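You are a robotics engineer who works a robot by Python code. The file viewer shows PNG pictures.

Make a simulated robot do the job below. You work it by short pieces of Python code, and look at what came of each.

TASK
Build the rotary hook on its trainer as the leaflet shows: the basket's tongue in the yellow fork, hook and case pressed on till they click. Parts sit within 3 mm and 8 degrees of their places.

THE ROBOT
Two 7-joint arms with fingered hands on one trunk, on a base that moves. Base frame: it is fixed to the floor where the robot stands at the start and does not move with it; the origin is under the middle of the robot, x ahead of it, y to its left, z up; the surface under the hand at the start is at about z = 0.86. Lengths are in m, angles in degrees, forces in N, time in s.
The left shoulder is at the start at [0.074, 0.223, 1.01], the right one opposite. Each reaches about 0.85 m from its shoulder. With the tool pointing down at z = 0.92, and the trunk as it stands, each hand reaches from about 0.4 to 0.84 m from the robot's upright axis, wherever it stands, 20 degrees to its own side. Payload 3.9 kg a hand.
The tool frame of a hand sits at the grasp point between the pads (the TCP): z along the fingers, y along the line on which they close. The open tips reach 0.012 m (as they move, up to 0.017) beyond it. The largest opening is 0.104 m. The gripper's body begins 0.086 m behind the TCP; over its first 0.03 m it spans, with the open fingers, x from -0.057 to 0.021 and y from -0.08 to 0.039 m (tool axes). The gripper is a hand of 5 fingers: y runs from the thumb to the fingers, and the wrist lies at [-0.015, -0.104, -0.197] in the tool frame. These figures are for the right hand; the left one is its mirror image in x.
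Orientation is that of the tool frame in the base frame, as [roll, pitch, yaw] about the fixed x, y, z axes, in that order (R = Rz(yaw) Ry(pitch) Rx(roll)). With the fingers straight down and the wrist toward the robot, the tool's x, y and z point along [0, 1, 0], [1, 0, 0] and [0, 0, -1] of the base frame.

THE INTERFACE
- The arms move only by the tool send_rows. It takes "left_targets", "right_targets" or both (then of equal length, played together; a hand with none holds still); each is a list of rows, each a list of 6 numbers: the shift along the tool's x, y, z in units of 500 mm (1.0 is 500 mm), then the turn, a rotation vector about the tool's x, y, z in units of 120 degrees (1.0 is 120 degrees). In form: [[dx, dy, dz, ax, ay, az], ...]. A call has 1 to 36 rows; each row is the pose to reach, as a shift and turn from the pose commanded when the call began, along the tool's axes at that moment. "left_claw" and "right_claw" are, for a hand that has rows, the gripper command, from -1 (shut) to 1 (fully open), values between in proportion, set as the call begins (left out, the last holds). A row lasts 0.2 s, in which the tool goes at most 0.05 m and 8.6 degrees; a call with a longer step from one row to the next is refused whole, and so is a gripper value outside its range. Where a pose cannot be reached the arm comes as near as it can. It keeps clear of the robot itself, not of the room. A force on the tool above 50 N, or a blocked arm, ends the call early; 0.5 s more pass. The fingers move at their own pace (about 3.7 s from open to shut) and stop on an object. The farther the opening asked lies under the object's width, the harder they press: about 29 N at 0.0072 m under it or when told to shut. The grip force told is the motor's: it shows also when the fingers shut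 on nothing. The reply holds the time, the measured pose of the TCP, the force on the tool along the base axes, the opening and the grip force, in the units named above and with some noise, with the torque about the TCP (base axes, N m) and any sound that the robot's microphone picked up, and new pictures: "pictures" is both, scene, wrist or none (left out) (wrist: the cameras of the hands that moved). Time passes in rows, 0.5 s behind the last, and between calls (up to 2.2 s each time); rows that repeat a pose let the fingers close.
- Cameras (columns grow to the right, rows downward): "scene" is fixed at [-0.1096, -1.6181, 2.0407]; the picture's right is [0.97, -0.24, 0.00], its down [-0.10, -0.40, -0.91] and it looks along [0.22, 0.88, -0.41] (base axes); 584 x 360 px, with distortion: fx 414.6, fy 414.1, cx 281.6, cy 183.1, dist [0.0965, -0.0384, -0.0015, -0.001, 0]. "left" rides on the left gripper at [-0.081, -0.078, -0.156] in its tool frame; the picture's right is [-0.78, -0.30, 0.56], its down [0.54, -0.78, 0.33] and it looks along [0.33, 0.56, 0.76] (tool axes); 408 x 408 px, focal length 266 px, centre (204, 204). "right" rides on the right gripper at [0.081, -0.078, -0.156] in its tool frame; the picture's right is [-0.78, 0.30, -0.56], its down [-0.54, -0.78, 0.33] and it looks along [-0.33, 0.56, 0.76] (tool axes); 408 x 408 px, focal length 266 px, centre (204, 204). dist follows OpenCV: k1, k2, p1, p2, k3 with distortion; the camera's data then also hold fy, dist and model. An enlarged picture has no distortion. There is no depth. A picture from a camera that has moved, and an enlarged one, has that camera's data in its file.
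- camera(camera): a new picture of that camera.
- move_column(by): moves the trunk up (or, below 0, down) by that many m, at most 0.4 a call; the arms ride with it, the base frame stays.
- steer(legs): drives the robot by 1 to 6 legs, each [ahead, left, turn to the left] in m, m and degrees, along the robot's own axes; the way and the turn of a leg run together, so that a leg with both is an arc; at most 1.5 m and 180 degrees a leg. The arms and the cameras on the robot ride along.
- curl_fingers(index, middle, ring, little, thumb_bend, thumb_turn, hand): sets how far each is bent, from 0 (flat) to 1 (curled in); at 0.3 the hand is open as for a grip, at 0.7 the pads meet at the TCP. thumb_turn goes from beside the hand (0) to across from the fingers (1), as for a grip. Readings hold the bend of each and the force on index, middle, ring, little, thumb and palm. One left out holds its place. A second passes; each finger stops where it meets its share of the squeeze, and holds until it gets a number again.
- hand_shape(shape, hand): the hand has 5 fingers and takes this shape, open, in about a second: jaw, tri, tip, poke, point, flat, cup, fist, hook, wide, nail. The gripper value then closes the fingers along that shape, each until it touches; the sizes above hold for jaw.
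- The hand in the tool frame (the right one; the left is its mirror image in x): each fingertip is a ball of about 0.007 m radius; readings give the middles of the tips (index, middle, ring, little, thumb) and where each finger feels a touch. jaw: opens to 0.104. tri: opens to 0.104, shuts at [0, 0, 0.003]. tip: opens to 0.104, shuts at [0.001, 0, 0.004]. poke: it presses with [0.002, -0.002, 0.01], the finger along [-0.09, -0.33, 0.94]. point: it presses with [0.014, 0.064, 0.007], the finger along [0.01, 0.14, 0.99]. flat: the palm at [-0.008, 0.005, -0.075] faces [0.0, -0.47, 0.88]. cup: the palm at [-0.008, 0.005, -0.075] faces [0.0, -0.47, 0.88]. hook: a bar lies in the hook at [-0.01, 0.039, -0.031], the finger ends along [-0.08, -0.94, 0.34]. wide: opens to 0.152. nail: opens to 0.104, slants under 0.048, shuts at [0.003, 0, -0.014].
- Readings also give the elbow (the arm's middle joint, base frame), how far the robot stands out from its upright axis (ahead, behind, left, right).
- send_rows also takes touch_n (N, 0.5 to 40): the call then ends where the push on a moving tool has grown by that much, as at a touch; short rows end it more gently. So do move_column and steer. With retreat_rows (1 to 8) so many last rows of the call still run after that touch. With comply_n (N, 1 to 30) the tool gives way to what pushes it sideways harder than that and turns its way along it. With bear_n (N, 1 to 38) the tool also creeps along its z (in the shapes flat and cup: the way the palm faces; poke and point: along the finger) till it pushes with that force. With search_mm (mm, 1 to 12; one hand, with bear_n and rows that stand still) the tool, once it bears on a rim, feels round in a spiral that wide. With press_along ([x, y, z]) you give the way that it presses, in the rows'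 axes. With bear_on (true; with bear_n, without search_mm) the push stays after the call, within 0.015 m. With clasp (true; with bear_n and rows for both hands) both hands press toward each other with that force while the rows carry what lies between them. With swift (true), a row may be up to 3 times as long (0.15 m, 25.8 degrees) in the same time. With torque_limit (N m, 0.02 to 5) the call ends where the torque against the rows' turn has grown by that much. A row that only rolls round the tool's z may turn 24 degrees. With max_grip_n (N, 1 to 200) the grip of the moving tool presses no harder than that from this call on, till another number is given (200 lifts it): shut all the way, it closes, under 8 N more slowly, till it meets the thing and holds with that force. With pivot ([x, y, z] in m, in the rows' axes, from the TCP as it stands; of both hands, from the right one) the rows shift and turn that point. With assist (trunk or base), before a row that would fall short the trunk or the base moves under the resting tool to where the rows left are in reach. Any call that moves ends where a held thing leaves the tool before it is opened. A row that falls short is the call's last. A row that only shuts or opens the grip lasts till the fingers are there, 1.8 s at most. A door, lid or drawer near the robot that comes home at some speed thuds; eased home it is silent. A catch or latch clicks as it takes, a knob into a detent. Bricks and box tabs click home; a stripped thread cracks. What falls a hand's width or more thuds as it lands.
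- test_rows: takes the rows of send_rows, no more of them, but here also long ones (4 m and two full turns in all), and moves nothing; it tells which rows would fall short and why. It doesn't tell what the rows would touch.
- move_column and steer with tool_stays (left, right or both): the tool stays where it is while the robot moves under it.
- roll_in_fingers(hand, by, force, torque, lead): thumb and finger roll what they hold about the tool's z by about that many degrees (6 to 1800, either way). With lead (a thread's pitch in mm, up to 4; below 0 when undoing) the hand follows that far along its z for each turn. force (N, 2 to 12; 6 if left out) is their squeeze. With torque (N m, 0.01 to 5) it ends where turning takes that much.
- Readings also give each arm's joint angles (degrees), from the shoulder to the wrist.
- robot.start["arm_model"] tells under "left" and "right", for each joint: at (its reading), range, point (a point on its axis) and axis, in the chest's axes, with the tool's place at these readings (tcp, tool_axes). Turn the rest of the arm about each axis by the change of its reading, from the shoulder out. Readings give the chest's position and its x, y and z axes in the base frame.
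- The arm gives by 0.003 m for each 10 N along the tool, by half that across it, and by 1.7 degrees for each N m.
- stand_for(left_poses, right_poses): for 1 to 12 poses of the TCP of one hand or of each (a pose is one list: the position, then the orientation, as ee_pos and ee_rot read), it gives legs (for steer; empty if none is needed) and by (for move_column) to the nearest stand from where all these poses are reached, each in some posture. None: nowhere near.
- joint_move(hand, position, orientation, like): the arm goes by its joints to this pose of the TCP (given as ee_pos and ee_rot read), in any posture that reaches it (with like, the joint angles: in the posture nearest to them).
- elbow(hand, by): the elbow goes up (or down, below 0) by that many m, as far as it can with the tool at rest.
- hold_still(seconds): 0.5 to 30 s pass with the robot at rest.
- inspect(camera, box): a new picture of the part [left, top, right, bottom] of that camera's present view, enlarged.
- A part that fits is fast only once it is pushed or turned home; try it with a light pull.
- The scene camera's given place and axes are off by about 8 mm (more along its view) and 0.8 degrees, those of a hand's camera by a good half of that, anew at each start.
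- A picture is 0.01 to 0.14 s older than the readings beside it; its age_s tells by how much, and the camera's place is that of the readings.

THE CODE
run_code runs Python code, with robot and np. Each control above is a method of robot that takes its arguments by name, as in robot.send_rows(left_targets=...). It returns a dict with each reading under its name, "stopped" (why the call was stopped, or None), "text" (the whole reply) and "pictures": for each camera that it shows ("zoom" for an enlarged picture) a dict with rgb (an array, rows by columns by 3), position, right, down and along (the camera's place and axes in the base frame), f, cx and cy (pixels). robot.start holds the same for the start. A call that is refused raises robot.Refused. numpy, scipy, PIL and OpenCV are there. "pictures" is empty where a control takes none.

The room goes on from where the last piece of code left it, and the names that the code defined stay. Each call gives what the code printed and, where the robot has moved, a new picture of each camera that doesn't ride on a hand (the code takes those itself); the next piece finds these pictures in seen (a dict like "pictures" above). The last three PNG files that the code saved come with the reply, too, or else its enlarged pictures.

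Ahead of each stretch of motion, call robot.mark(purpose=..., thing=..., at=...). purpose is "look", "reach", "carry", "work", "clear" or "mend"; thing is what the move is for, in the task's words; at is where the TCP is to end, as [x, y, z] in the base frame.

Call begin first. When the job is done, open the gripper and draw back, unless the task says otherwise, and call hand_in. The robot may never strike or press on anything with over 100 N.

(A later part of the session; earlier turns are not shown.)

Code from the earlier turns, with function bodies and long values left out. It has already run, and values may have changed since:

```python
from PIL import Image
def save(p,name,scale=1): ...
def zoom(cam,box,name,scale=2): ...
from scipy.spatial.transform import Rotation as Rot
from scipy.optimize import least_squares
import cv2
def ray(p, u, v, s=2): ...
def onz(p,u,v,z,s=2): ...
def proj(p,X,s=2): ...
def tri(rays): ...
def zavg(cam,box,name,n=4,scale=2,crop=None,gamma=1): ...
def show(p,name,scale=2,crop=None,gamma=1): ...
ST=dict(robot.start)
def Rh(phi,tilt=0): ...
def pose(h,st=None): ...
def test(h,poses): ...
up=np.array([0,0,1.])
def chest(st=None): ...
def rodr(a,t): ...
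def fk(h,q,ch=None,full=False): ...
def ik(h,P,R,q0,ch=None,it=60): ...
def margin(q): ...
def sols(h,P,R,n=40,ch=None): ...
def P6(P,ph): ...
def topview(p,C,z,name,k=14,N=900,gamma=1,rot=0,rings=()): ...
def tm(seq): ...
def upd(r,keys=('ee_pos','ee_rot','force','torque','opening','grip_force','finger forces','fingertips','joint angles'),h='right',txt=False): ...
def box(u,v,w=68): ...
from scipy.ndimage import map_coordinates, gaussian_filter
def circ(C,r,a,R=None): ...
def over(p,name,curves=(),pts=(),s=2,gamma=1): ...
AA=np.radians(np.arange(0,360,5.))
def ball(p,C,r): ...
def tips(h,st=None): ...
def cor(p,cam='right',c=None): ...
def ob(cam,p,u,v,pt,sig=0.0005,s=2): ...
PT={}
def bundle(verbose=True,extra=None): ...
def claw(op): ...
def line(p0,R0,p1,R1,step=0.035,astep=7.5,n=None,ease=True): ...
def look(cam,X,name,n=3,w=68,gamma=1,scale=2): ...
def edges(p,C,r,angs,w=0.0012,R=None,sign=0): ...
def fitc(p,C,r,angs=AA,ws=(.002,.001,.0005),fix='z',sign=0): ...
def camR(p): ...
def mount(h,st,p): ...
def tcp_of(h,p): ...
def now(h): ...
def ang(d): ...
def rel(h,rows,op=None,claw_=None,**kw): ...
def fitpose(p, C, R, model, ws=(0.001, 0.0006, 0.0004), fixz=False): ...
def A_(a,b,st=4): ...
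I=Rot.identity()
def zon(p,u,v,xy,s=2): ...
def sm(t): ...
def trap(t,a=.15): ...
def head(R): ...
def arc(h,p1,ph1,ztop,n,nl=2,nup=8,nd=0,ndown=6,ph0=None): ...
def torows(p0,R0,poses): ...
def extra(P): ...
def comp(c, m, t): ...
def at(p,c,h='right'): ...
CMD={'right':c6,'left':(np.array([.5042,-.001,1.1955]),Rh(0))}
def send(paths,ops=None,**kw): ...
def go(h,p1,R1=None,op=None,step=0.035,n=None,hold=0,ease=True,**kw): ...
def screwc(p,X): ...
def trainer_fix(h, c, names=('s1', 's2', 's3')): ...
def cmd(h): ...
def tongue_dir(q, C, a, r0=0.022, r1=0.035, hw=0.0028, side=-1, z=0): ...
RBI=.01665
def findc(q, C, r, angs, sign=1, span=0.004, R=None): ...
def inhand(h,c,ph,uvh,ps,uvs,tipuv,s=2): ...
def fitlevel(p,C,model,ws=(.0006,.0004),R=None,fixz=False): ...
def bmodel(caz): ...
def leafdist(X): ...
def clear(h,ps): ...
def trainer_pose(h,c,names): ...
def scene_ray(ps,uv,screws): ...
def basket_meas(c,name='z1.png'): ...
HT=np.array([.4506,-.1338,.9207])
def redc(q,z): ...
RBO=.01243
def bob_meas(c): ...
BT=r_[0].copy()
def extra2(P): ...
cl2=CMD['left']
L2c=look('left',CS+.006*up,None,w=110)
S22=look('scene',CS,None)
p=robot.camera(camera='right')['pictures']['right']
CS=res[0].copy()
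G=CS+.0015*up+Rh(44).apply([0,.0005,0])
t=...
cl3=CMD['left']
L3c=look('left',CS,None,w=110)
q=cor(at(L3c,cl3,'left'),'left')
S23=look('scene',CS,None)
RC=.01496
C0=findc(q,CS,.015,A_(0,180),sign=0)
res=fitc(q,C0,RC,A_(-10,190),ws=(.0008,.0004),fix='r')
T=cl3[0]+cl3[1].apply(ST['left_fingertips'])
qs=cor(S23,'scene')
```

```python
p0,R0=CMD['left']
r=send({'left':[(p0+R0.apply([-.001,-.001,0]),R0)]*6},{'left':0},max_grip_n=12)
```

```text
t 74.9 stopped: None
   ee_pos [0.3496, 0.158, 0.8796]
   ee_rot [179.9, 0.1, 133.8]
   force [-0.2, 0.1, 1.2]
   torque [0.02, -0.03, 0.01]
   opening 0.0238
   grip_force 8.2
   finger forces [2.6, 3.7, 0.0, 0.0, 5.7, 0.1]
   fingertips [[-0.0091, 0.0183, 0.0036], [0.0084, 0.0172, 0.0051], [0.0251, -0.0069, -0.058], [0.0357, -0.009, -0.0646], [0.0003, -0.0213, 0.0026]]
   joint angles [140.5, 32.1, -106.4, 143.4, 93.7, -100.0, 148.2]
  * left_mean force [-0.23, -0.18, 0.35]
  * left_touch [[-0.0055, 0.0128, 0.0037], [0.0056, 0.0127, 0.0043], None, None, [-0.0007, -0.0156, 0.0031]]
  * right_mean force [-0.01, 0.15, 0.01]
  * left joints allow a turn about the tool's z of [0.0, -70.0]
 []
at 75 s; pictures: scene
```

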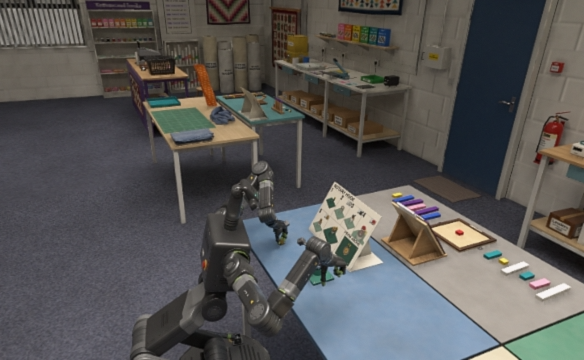

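```python
cl4=CMD['left'];L4c=look('left',CS,None,w=90);q=cor(at(L4c,cl4,'left'),'left')
def edge_dir(q,C,a,r0,r1,off,z,w=.001):
    img=gaussian_filter(np.asarray(q['rgb'],float)**.5,(0.7,0.7,0));e=np.array([np.cos(np.radians(a)),np.sin(np.radians(a)),0]);n=np.cross(up,e)
    out=[];t=np.linspace(-w,w,161)+off
    for r in np.linspace(r0,r1,20):
        uv=proj(q,C+z*up+r*e+np.outer(t,n),1);s=np.array([map_coordinates(img[...,c],[uv[:,1],uv[:,0]],order=3,prefilter=False) for c in range(3)])
        out.append((r,t[np.argmax(np.linalg.norm(np.gradient(s,axis=1),axis=0))]))
    out=np.array(out);k=np.polyfit(*out.T,1);return np.round([a+np.degrees(k[0]),out[:,1].mean()*1e3,np.std(out[:,1]-np.polyval(k,out[:,0]))*1e3],3)
def case_dirs(q,C,a):
    print('  finger far edge',edge_dir(q,C,a,.0175,.0235,.0028,-.006),'latch',edge_dir(q,C,a+90,.005,.0125,.003,.0005)-[90,0,0],edge_dir(q,C,a+90,.005,.0125,-.003,.0005)-[90,0,0])
def case_fit(q,c,zt=.001):
    hd=head(c[1]);A=np.r_[A_(hd+45,hd+135,3),A_(hd-62,hd-38,3)]
    C0=findc(q,c[0]-zt*up,RC,A,sign=0,span=.0025);res=fitc(q,C0,RC,A,ws=(.0006,.0004),fix='both');print('case',res,c[1].inv().apply(res[0]-c[0]));return res[0]
q3=cor(at(L3c,cl3,'left'),'left');C3=case_fit(q3,cl3);case_dirs(q3,C3,-42.4)
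C4=case_fit(q,cl4);case_dirs(q,C4,-42.4)
over(q,'z1.png',[circ(C4,RC,AA),circ(C4-.018*up,RC,AA)],[C4],s=2.4)
topview(q,C4,C4[2],'z2.png',rot=-42.4)
```

```text
case (array([0.3501, 0.158 , 0.8791]), 0.01496, np.float64(0.027849280400738148), 38) [-0.0007 -0.0018  0.001 ]
  finger far edge [-42.584   2.595   0.171] latch [-42.797   3.111   0.045] [-42.79   -2.798   0.014]
case (array([0.3516, 0.1587, 0.8791]), 0.01496, np.float64(0.021115784972365256), 38) [-0.0003  0.0008  0.001 ]
  finger far edge [-44.248   2.295   0.08 ] latch [-43.545   2.914   0.044] [-43.322  -2.904   0.011]
at 75 s; pictures: z1.png, z2.png
```

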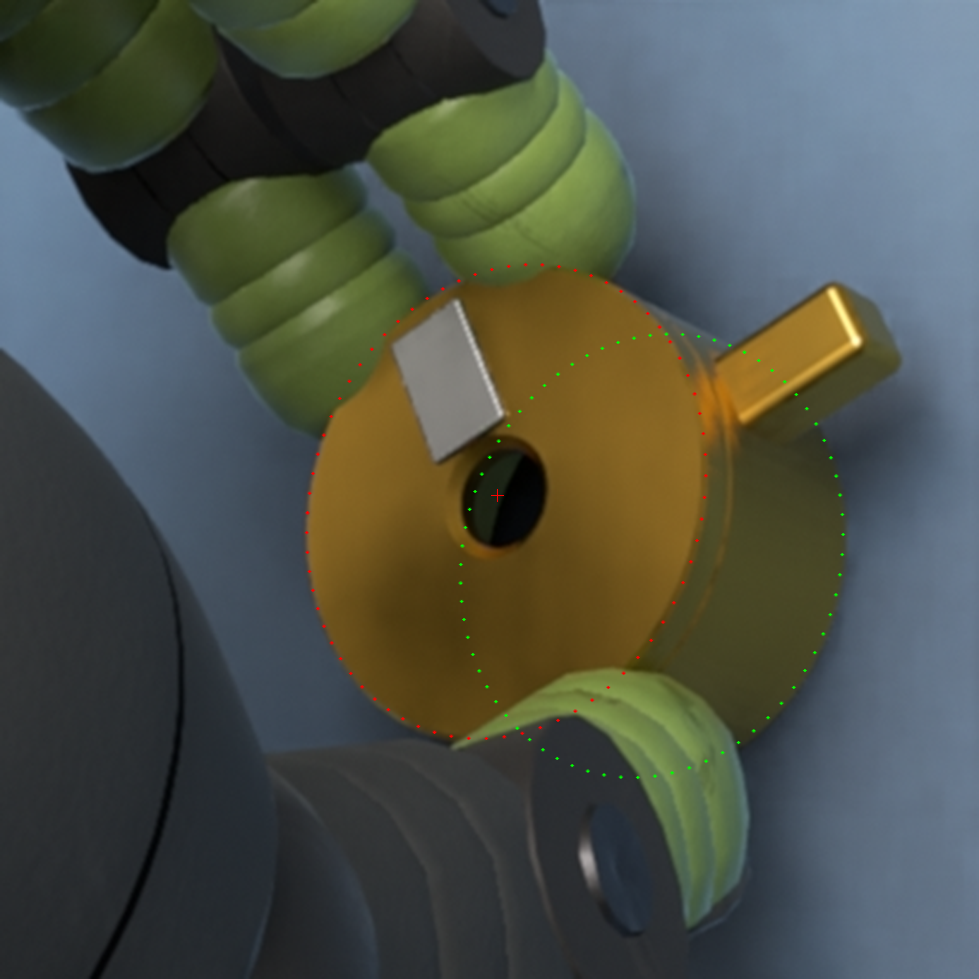

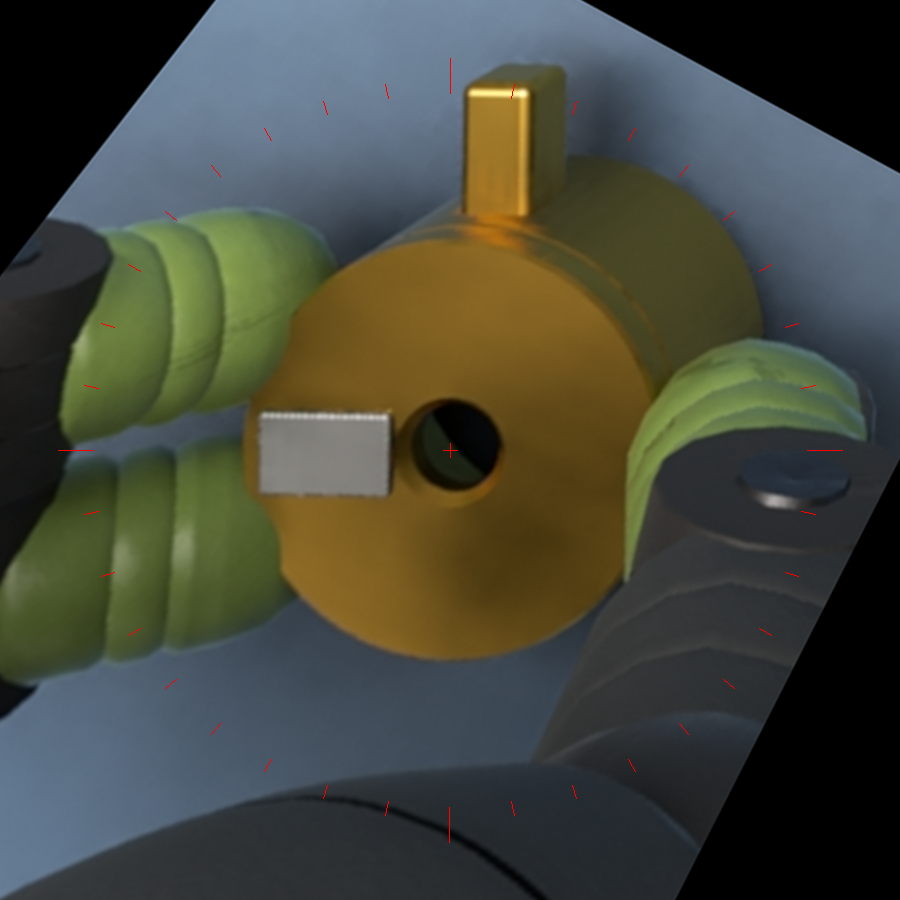

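```python
cin=np.array([-.0003,.0008,0]);Rt=Rh(-81.75)
pl=arc('left',np.r_[(BT-Rt.apply(cin))[:2],.961],-81.75,0.968,23,nl=1,nup=8,nd=1,ndown=5)
t=robot.test_rows(left_targets=torows(*CMD['left'],pl))['text'];print(t,clear('left',pl))
if t.startswith('every'):
    robot.mark(purpose='carry',thing='case',at=[float(BT[0]),float(BT[1]),.937])
    r=send({'left':pl})
```

```text
every row is in reach
left fingertips at the last pose, as now bent (base frame): [[0.443, -0.153, 0.958], [0.461, -0.15, 0.958], [0.473, -0.124, 1.02], [0.484, -0.12, 1.027], [0.446, -0.113, 0.959]] {'cam': np.float64(0.272), 'wrist': np.float64(0.257), 'knuck': np.float64(0.155), 'tcp': np.float64(0.172)}
t 79.8 stopped: None
   ee_pos [0.4503, -0.1364, 0.962]
   ee_rot [-179.9, -0.3, 8.1]
   force [-0.1, 0.0, 0.1]
   torque [0.01, 0.01, -0.03]
   opening 0.0224
   grip_force 11.4
   finger forces [4.7, 6.2, 0.1, 0.0, 10.2, 0.0]
   fingertips [[-0.0084, 0.0166, 0.0044], [0.0084, 0.0172, 0.0051], [0.0259, -0.0042, -0.0647], [0.0369, -0.0054, -0.07], [0.0003, -0.0213, 0.0026]]
   joint angles [117.3, 10.2, -80.5, 89.9, 104.0, -64.7, 0.5]
  * left_touch [[-0.006, 0.013, 0.0041], [0.0072, 0.014, 0.0051], None, None, [0.0001, -0.015, 0.0032]]
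  * left joints allow a turn about the tool's z of [90.0, -110.0]
 []
at 80 s; pictures: scene
```

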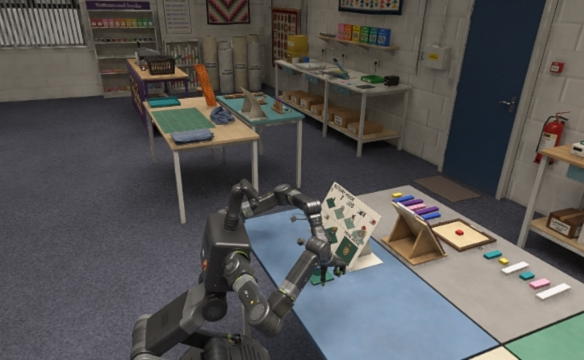

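```python
cl5=CMD['left'];cr=CMD['right']
L5c=look('left',BT+.015*up,'z1.png',w=110,scale=2.4,gamma=.7);R5c=look('right',BT+.015*up,'z2.png',w=80,scale=2.4,gamma=.7)
p=robot.camera(camera='left')['pictures']['left'];over(cor(at(p,cl5,'left'),'left'),'z3.png',pts=[PT[n] for n in('s1','s2','s3','s4')])
```

```text
at 80 s; pictures: z1.png, z2.png, z3.png
```

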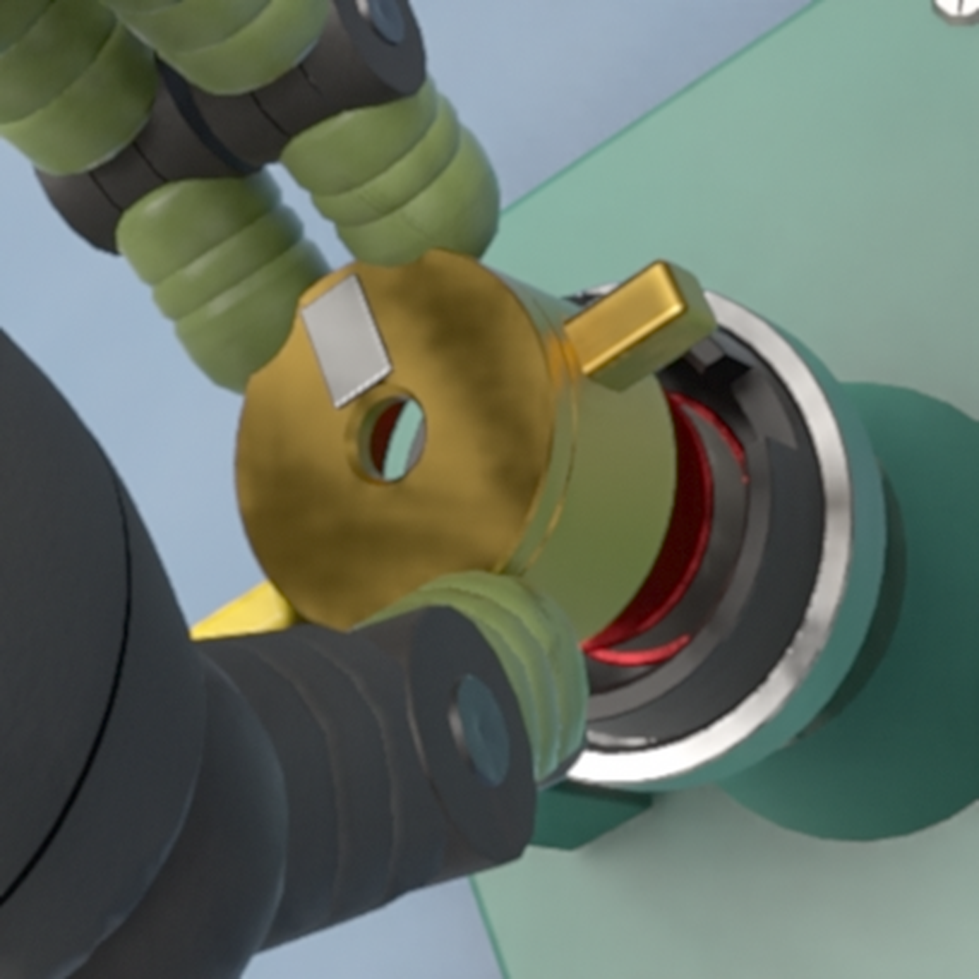

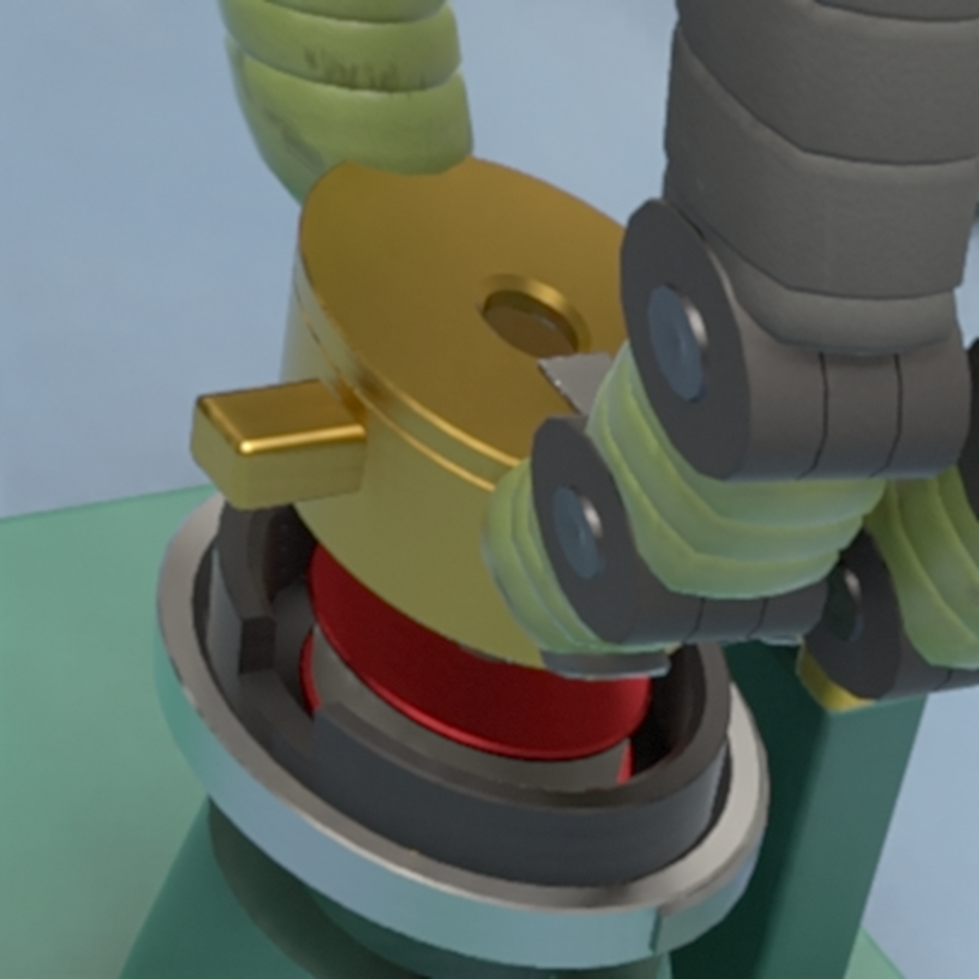

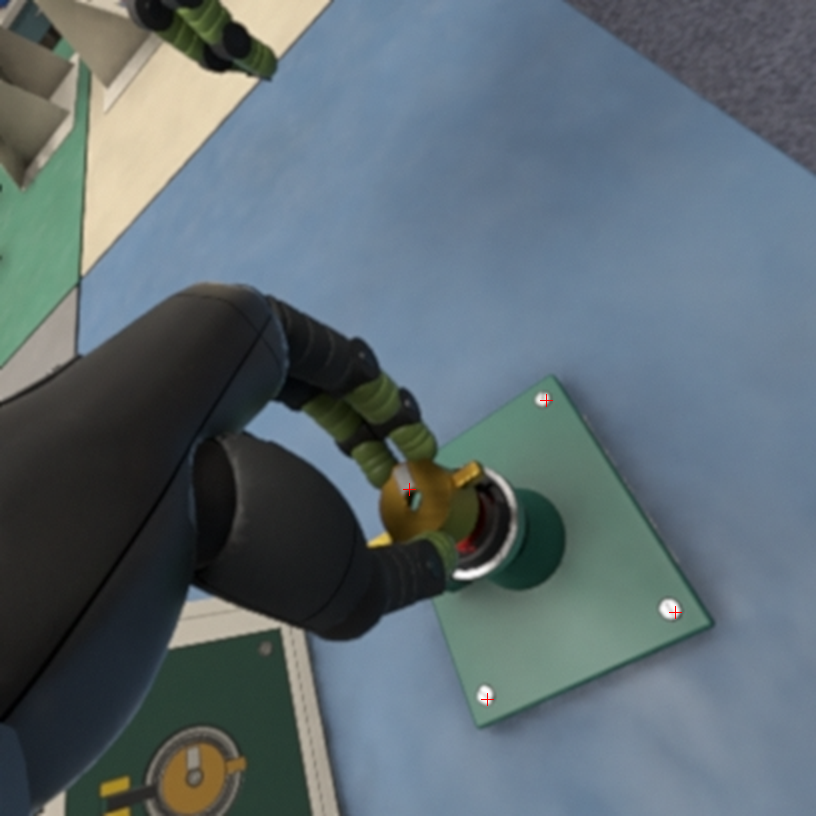

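```python
def circ_res(p,E,c,n,r):
    o=p['position'];d=p['along']+np.outer((E[:,0]-p['cx'])/p['f'],p['right'])+np.outer((E[:,1]-p['cy'])/p['f'],p['down'])
    X=o+d*(((c-o)@n)/(d@n))[:,None];return (np.linalg.norm(X-c,axis=1)-r)*1e3
def fitmulti(views,C,R,ws=(.0007,.0004),tilt=True):
    C=np.array(C,float)
    for w in ws:
        D=[(p,r,dz,edges(p,C+R.apply([0,0,dz]),r,a,w,R,sg)) for p,model in views for r,dz,a,sg in model]
        def f(x):
            n=(R*Rot.from_rotvec([x[3],x[4],0])).apply(up)
            return np.concatenate([circ_res(p,E,C+x[:3]+n*dz,n,r) for p,r,dz,E in D if len(E)]+[x[3:]*(0 if tilt else 1e4)])
        s=least_squares(f,np.zeros(5),loss='soft_l1',f_scale=.06,x_scale=[1e-3]*3+[.03]*2);C=C+s.x[:3];R=R*Rot.from_rotvec([s.x[3],s.x[4],0])
    return C,R,np.median(np.abs(s.fun)),len(s.fun)
tl=trainer_pose('left',cl5,('s2','s3','s4'));tr=trainer_pose('right',cr,('s1','s2'))
ql=cor(at(L5c,tl,'left'),'left');qr=cor(at(R5c,tr))
for q,A in((ql,np.r_[A_(85,175,2)]),(qr,A_(205,300,2))):
    C0=findc(q,BT-.001*up,RBO,A,sign=0,span=.0015);print('bobbin',fitc(q,C0,RBO,A,ws=(.0005,.0003),fix='both'))
    C0=findc(q,BT,RBI,A,sign=0,span=.0012);print('basket',fitc(q,C0,RBI,A,ws=(.0005,.0003),fix='both'))
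print('hook',fitc(ql,findc(ql,HT,.0222,A_(80,230,2),sign=-1,span=.002),.0222,A_(80,230,2),ws=(.0005,.0003),fix='both',sign=-1))
X,e=tri([ray(ql,387,437,2.4),ray(qr,533,316,2.4)]);print(X,e,BT)
over(ql,'z1.png',[circ(X,RC,AA),circ(X-.0175*up,RC,AA),circ(BT,RBI,AA),circ(HT,.0222,AA),circ(BT-.001*up,RBO,AA)],[X],s=2.4,gamma=.7)
over(qr,'z2.png',[circ(X,RC,AA),circ(X-.0175*up,RC,AA),circ(BT,RBI,AA),circ(HT,.0222,AA),circ(BT-.001*up,RBO,AA)],[X],s=2.4,gamma=.7)
```

```text
s2 [ 1.55 -1.05  0.  ] 3.38 0.033
   s3 [ 1.36 -1.44  0.  ] 3.36 0.039
   s4 [ 0.18 -1.51  0.  ] 3.36 0.036
   shift [-1.58  1.65  1.89] res px [ 2.8  1.   0.3 -0.6 -2.8 -0.2]
   pose [-1.91  1.19  1.13] [ 0.25 -0.15 -0.14] [ 1.   1.   0.4 -1.4 -1.3  0.7  1.7 -1.  -0.3]
   s1 [ 0.42 -1.61  0.  ] 3.37 0.037
   s2 [ 0.85 -1.18  0.  ] 3.38 0.037
   shift [-1.26  0.71  1.27] res px [-0.4 -0.9  0.3  0.7]
   pose [-0.81  0.42  0.79] [ 0.   -0.01  0.2 ] [-0.1 -0.1  0.   0.1  0.  -0.1  0.5]
bobbin (array([ 0.4504, -0.1345,  0.9277]), 0.01243, np.float64(0.022778340161043638), 36)
basket (array([ 0.45  , -0.1344,  0.9287]), 0.01665, np.float64(0.017056003494811747), 44)
bobbin (array([ 0.4499, -0.1342,  0.9277]), 0.01243, np.float64(0.01853618519240697), 48)
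basket (array([ 0.4502, -0.1336,  0.9287]), 0.01665, np.float64(0.04848822863087569), 40)
hook (array([ 0.4501, -0.1338,  0.9207]), 0.0222, np.float64(0.04753900474962873), 72)
[ 0.45   -0.1337  0.9595] [np.float64(0.00032867955589177794), np.float64(0.0003286795558917236)] [ 0.4503 -0.1345  0.9287]
at 80 s; pictures: z1.png, z2.png
```

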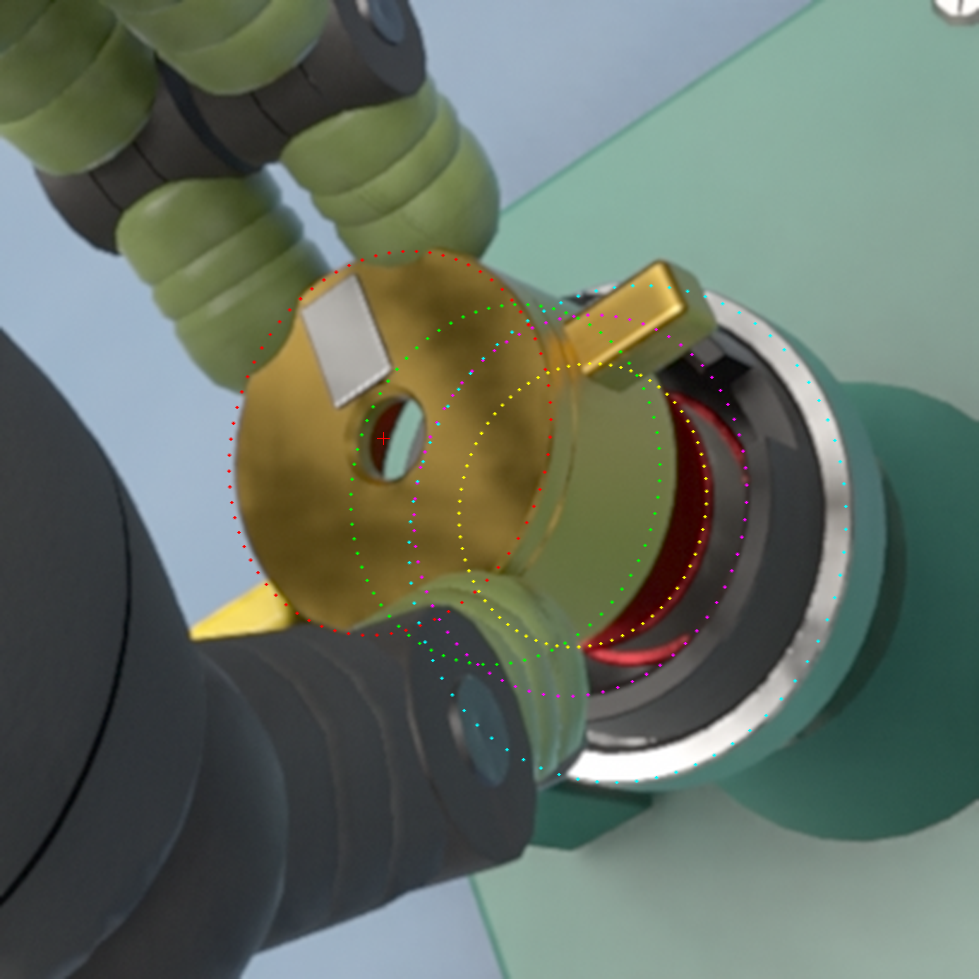

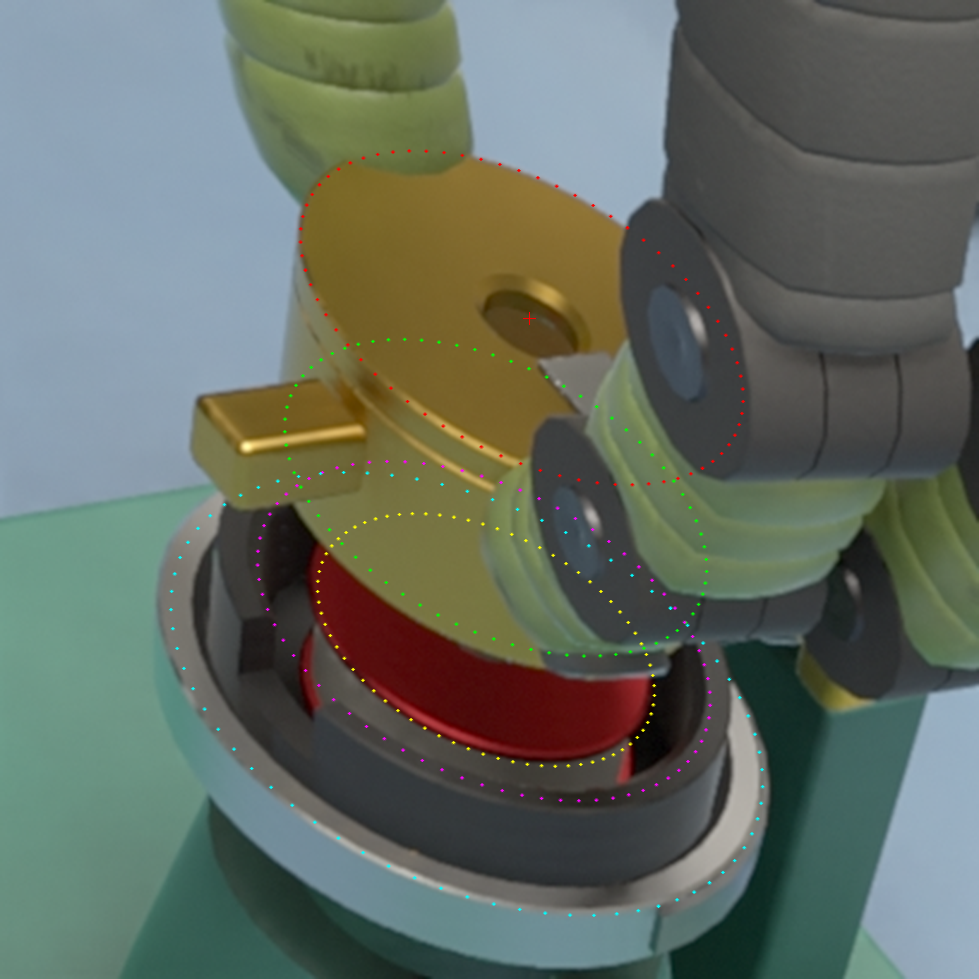

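```python
for dz in(-.0175,-.018,-.0185):
    E=edges(q3,C3+dz*up,RC,A_(-130,-65,3),.0006);print(dz,np.median(circ_res(q3,E,C3+dz*up,up,RC)))
def anchor(q,A):
    C0=findc(q,BT-.001*up,RBO,A,sign=0,span=.0015);C=fitc(q,C0,RBO,A,ws=(.0005,.0003),fix='both')[0]
    q=dict(q);q['position']=q['position']+(BT-.001*up-C);return q
ql2=anchor(ql,A_(85,175,2));ql2['position']=(ql2['position']+ql['position']+[.0003,-.0001,0])/2
qr2=anchor(qr,A_(205,300,2));dR=qr2['position']-qr['position']
hd=-81.75
ML=[(RC,0,np.r_[A_(hd+45,hd+135,3),A_(hd-62,hd-38,3)],0),(RC,-.018,A_(110,175,3),0)]
MR=[(RC,0,np.r_[A_(35,70,3),A_(115,140,3)],0),(RC,-.018,A_(185,250,3),0)]
for nm,v in(('both',[(ql2,ML),(qr2,MR)]),('left',[(ql2,ML)])):
    Cc,Rc,e,n=fitmulti(v,X,I,ws=(.0012,.0007,.0004));print(nm,Cc,np.degrees(Rc.as_rotvec()),e,n,'bottom',Cc+Rc.apply([0,0,-.018]))
ML3=[(RC,0,np.r_[A_(44+45,44+135,3),A_(44-62,44-38,3)],0),(RC,-.018,A_(-125,-60,3),0)]
Cc,Rc,e,n=fitmulti([(q3,ML3)],C3,I);print('on table',Cc,np.degrees(Rc.as_rotvec()),e)
Cc,Rc,e,n=fitmulti([(ql2,ML),(qr2,MR)],X,I,ws=(.0012,.0007,.0004))
def untilt(q,C,R):
    q=dict(q);q['position']=C+R.inv().apply(q['position']-C)
    for k in('right','down','along'): q[k]=R.inv().apply(q[k])
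    return q
case_dirs(untilt(ql2,Cc,Rc),Cc,-169.15)
over(ql2,'z1.png',[circ(Cc,RC,AA,Rc),circ(Cc+Rc.apply([0,0,-.018]),RC,AA,Rc)],[Cc],s=2.4,gamma=.7)
over(qr2,'z2.png',[circ(Cc,RC,AA,Rc),circ(Cc+Rc.apply([0,0,-.018]),RC,AA,Rc)],[Cc],s=2.4,gamma=.7)
```

```text
-0.0175 0.4050000000000104
-0.018 0.15000000000003033
-0.0185 -0.1199999999999795
both [ 0.4498 -0.1342  0.9584] [ 5.0779 -2.7731  0.0234] 0.1044646573751043 87 bottom [ 0.4506 -0.1326  0.9404]
left [ 0.4479 -0.1323  0.9618] [-1.7538 -0.232  -0.0085] 0.02241422775673199 61 bottom [ 0.448  -0.1329  0.9438]
on table [0.35   0.1573 0.8795] [ 1.9984 -0.2017  0.0002] 0.03699579094365666
  finger far edge [-169.15    3.8     0.  ] latch [-168.304    3.795    0.021] [-169.15   -2.      0.  ]
at 80 s; pictures: z1.png, z2.png
```

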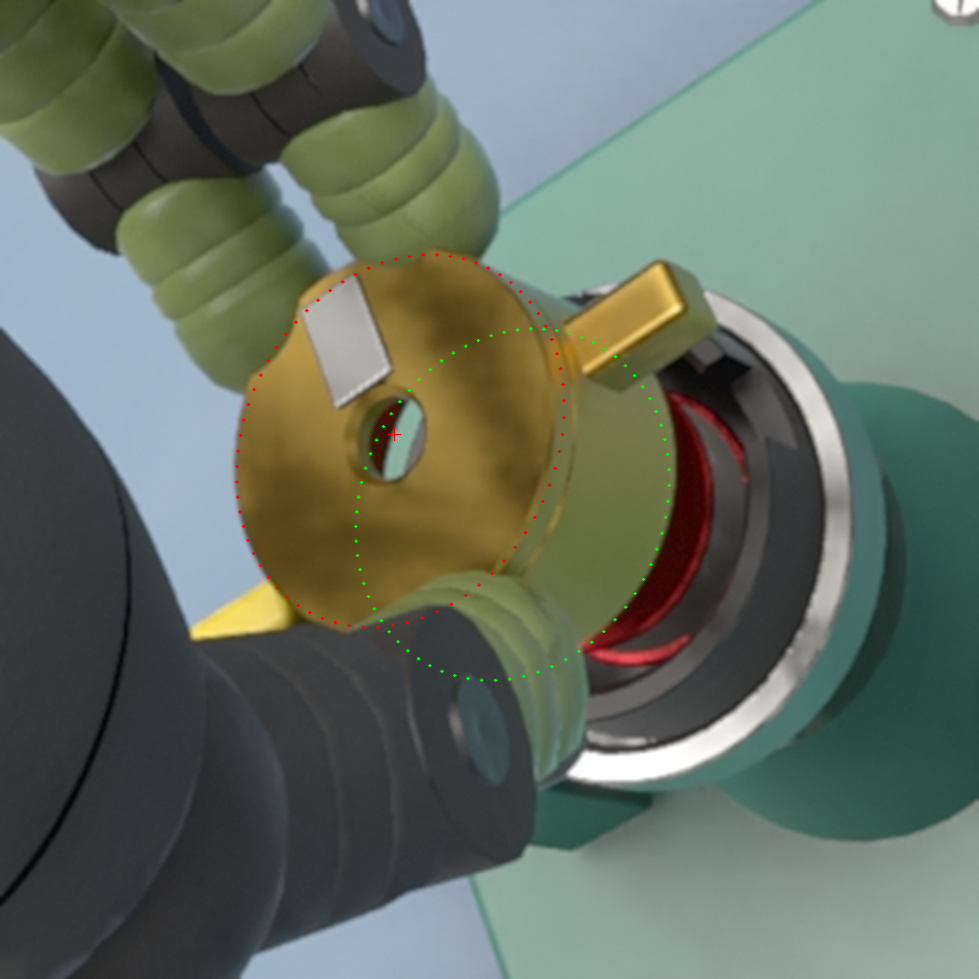

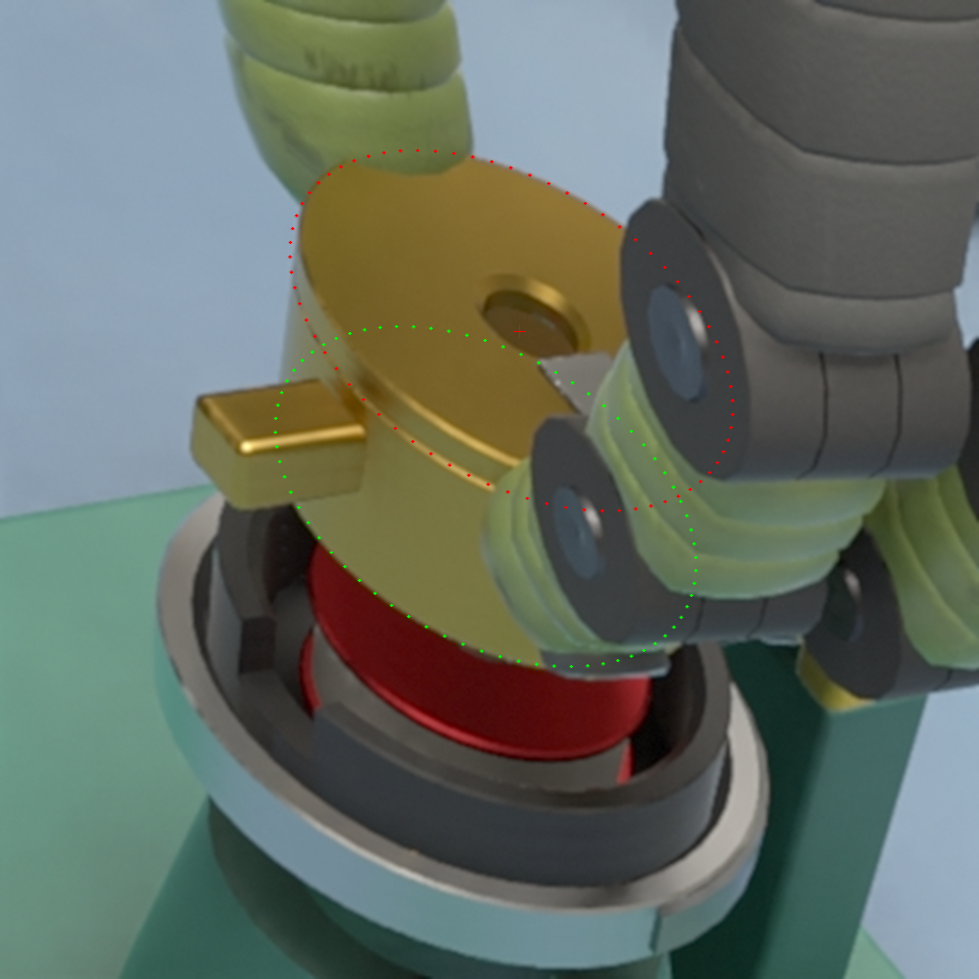

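```python
L5d=zavg('left',box(*proj(dict(cor(at(L4c,cl4,'left'),'left'),f=265.6,cx=204,cy=204),CS,1)[0],90),None,3)
def rewarp(p,ref):
    k=ref['f']/p['f'];Mw=np.array([[k,0,ref['cx']-k*p['cx']],[0,k,ref['cy']-k*p['cy']]]);return cv2.warpAffine(np.float32(p['rgb']),Mw,(408,408),flags=cv2.INTER_CUBIC)
w5=rewarp(L5d,L4c)
def emap(a):
    a=cv2.resize(np.float32(np.clip(a,0,255))**.5,None,fx=2.4,fy=2.4,interpolation=cv2.INTER_CUBIC);a=gaussian_filter(a,(1.2,1.2,0))
    g=np.sqrt((np.gradient(a,axis=0)**2+np.gradient(a,axis=1)**2).sum(2));return np.clip(g/.5,0,1)*255
e4,e5=emap(L4c['rgb']),emap(w5)
Image.fromarray(np.dstack([e4,e5,e5]).astype(np.uint8)).save('z1.png');save({'rgb':np.clip(w5,0,255)},'z2.png',2.4)
```

```text
at 80 s; pictures: z1.png, z2.png
```

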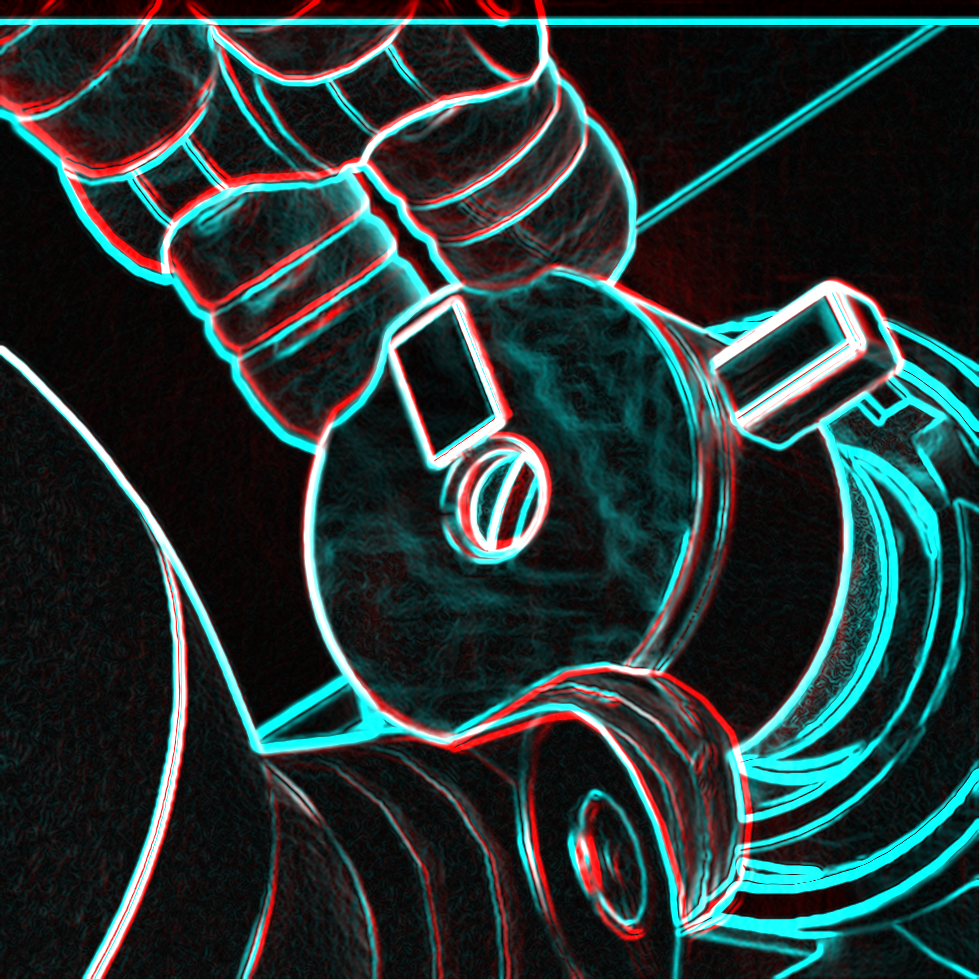

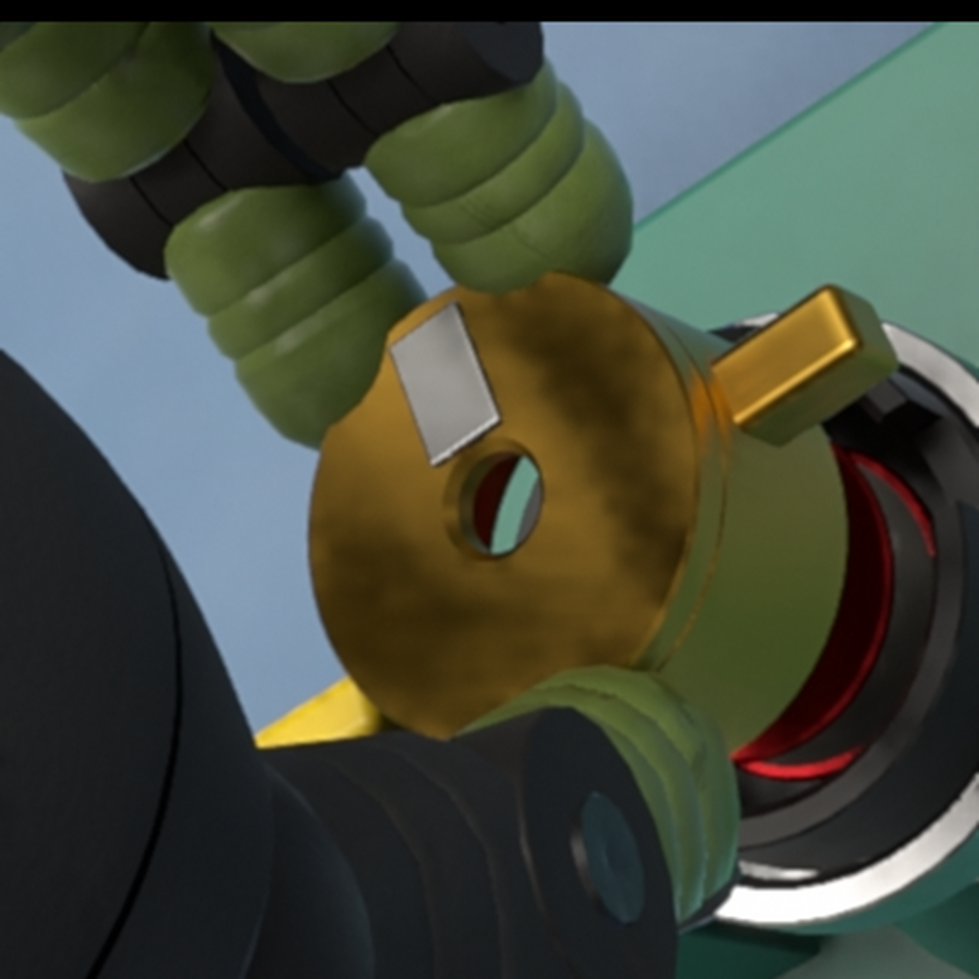

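```python
p0,R0=CMD['left']
r=go('left',p0+[.0003,-.0007,-.0105],Rot.from_rotvec(np.radians([0,-1,0]))*R0,n=3,hold=1)
```

```text
t 80.9 stopped: None
   ee_pos [0.4519, -0.1336, 0.9517]
   ee_rot [179.7, -1.0, 8.2]
   force [0.2, -0.5, -0.4]
   torque [0.02, 0.02, 0.02]
   opening 0.0224
   grip_force 11.9
   finger forces [4.7, 6.3, 0.0, 0.0, 10.1, 0.1]
   fingertips [[-0.0084, 0.0166, 0.0044], [0.0084, 0.0172, 0.0051], [0.0259, -0.0042, -0.0647], [0.0369, -0.0054, -0.07], [0.0003, -0.0213, 0.0026]]
   joint angles [116.5, 10.9, -81.2, 91.5, 102.1, -63.4, 1.0]
  * left_touch [[-0.006, 0.0135, 0.0034], [0.0073, 0.0131, 0.0044], None, None, [0.0004, -0.0153, 0.0032]]
  * left joints allow a turn about the tool's z of [90.0, -110.0]
 []
at 81 s; pictures: scene
```

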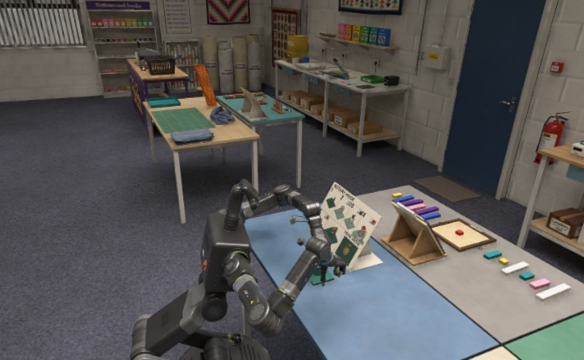

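```python
def case_meas(c):
    L=look('left',BT+.010*up,None,w=100);Rr=look('right',BT+.015*up,None,w=80)
    t=trainer_pose('left',c,('s2','s3','s4'));t2=trainer_pose('right',cr,('s1','s2'))
    a=cor(at(L,t,'left'),'left');b=cor(at(Rr,t2));b['position']=b['position']+dR
    Xp=t[0]+t[1].apply(tl[1].inv().apply(np.array([.4500,-.1337,.9596])-tl[0]));print('predicted top',Xp)
    over(a,'z1.png',[circ(BT,RBI,AA)],[Xp],s=2.4,gamma=.7);over(b,'z2.png',[circ(BT,RBI,AA)],[Xp],s=2.4,gamma=.7);print(proj(a,Xp,2.4),proj(b,Xp,2.4))
    return a,b,Xp
qa,qb,Xp=case_meas(CMD['left'])
```

```text
s2 [ 0.62 -2.46  0.  ] 3.36 0.029
   s3 [ 0.68 -3.12  0.  ] 3.35 0.038
   s4 [-0.46 -3.32  0.  ] 3.37 0.044
   shift [-0.95  3.39  2.13] res px [ 1.5  0.8  0.3 -0.8 -1.6  0.2]
   pose [-1.15  3.11  1.36] [ 0.19 -0.11 -0.03] [ 0.7  0.7  0.3 -0.9 -0.9  0.5  1.2 -0.7 -0.1]
   s1 [ 0.44 -1.53  0.  ] 3.37 0.037
   s2 [ 0.85 -1.12  0.  ] 3.38 0.026
   shift [-1.24  0.67  1.2 ] res px [-0.3 -0.8  0.3  0.7]
   pose [-0.82  0.4   0.7 ] [ 0.   -0.01  0.18] [-0.1 -0.1  0.   0.1  0.  -0.1  0.5]
predicted top [ 0.4511 -0.1325  0.9494]
[[401.1409 471.8486]] [[509.8411 405.4178]]
at 81 s; pictures: z1.png, z2.png
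```

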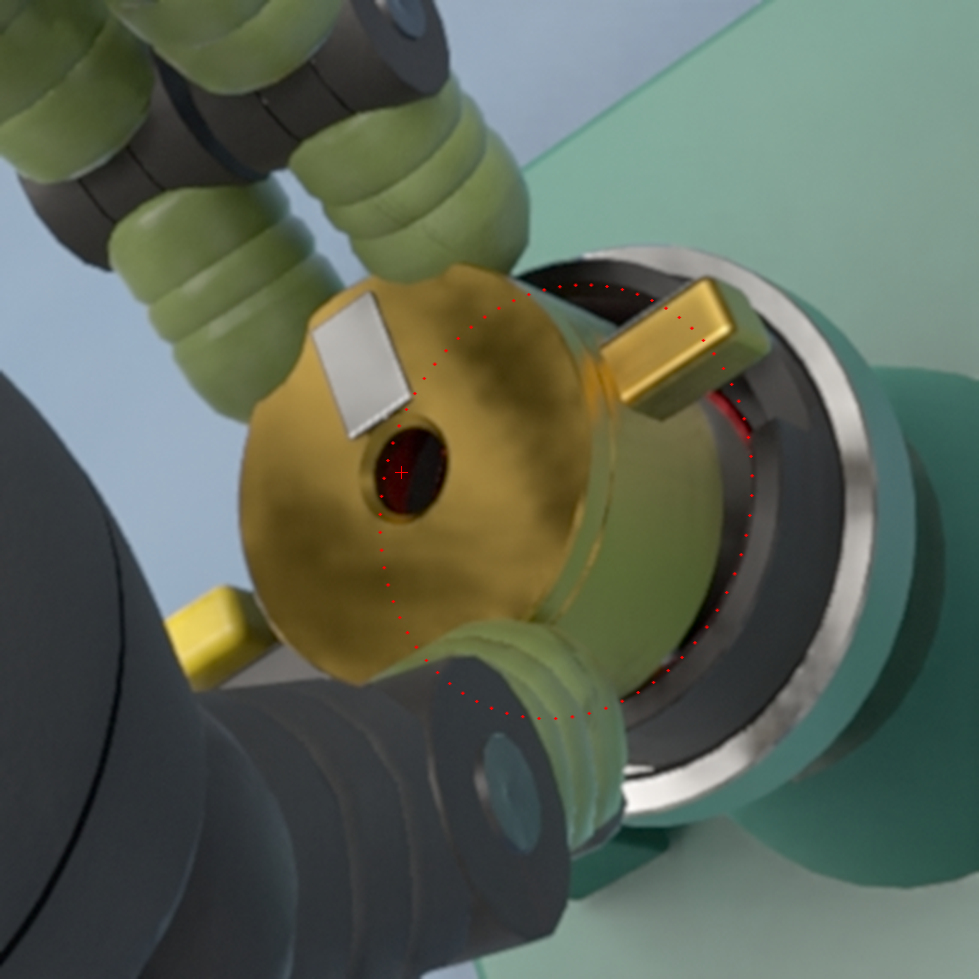

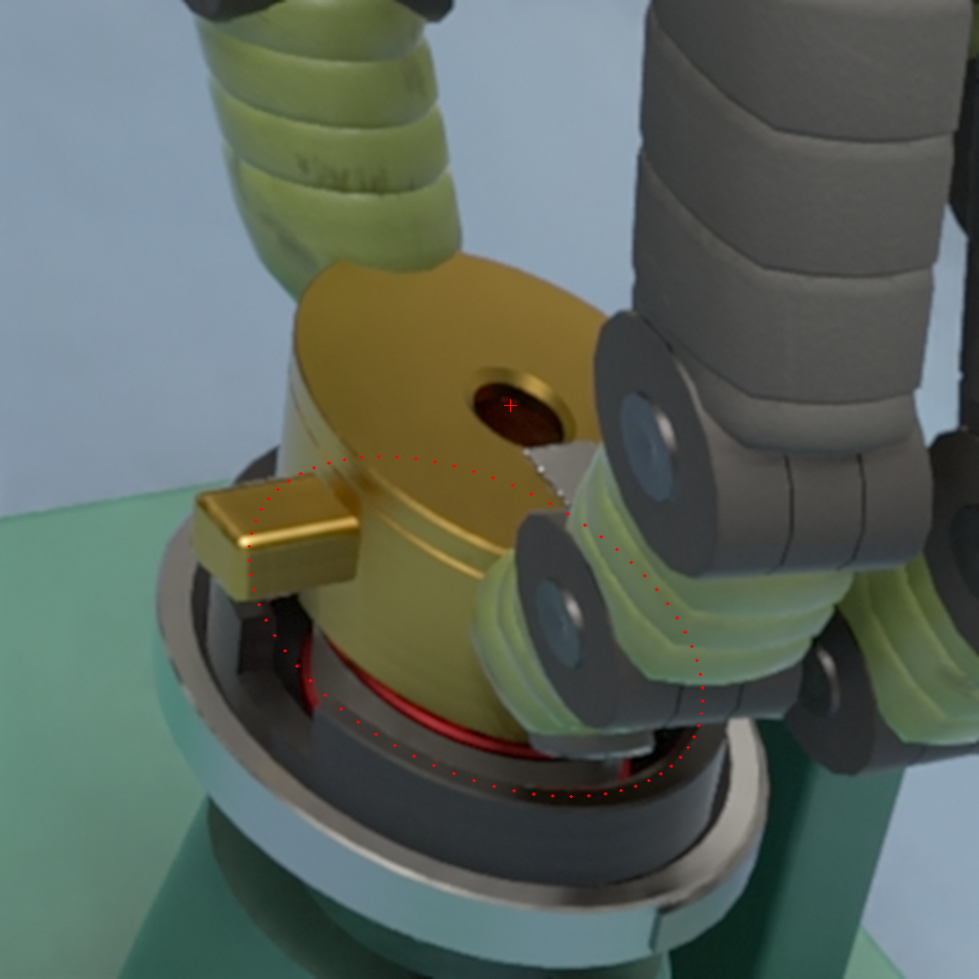

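```python
p0,R0=CMD['left'];d=np.array([-.001,-.0016,0])
ps=[(p0+d-up*z,R0) for z in np.r_[.0005,np.arange(.0012,.014,.0012)]]
robot.mark(purpose='work',thing='case',at=list(map(float,ps[-1][0])))
r=send({'left':ps},touch_n=3)
if r['stopped']: cmd('left')
qa,qb,Xp=case_meas(CMD['left'])
```

```text
t 83.6 stopped: stopped in row 11 (left hand): the force on the tool changed by as much as was asked; the commanded pose now lies on the row's line, as far along as the tool got
   ee_pos [0.4497, -0.1368, 0.9423]
   ee_rot [179.7, -1.0, 8.2]
   force [-0.9, 0.6, 2.1]
   torque [-0.01, -0.01, 0.01]
   opening 0.0221
   grip_force 11.9
   finger forces [4.5, 8.2, 0.0, 0.1, 10.6, 0.0]
   fingertips [[-0.0084, 0.0166, 0.0044], [0.0094, 0.0158, 0.0048], [0.0259, -0.0042, -0.0647], [0.0369, -0.0054, -0.07], [0.0003, -0.0213, 0.0026]]
   joint angles [115.6, 10.7, -81.7, 92.1, 100.9, -62.6, 1.5]
  * left_touch [[-0.0068, 0.0131, 0.0042], [0.0072, 0.0131, 0.0054], None, None, [0.0003, -0.0159, 0.0035]]
  * left joints allow a turn about the tool's z of [90.0, -110.0]
  * stopped in row 11 (left hand) the force on the tool changed by as much as was asked; the commanded pose now lies on the row's line, as far along as the tool got
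 []
cmd left [ 0.4488 -0.1366  0.9421] [179.78  -1.13   8.1 ]
   s2 [-0.22 -2.46  0.  ] 3.37 0.038
   s3 [ 0.05 -2.77  0.  ] 3.35 0.037
   s4 [-0.74 -3.16  0.  ] 3.37 0.039
   shift [-0.17  3.06  1.37] res px [ 0.1  1.   0.4 -1.8 -0.6  1.1]
   pose [-0.28  2.86  0.58] [ 0.17 -0.09  0.13] [ 0.6  0.6  0.1 -0.8 -0.7  0.5  1.1 -0.6  0.3]
   s1 [ 0.53 -1.4   0.  ] 3.37 0.037
   s2 [ 0.87 -1.03  0.  ] 3.38 0.039
   shift [-1.19  0.68  0.98] res px [-0.3 -0.8  0.3  0.6]
   pose [-0.8   0.43  0.46] [ 0.   -0.01  0.17] [-0.  -0.1  0.   0.1  0.  -0.1  0.4]
predicted top [ 0.45   -0.1349  0.9402]
[[479.6209 452.1686]] [[497.9906 519.9256]]
at 84 s; pictures: scene, z1.png, z2.png
```

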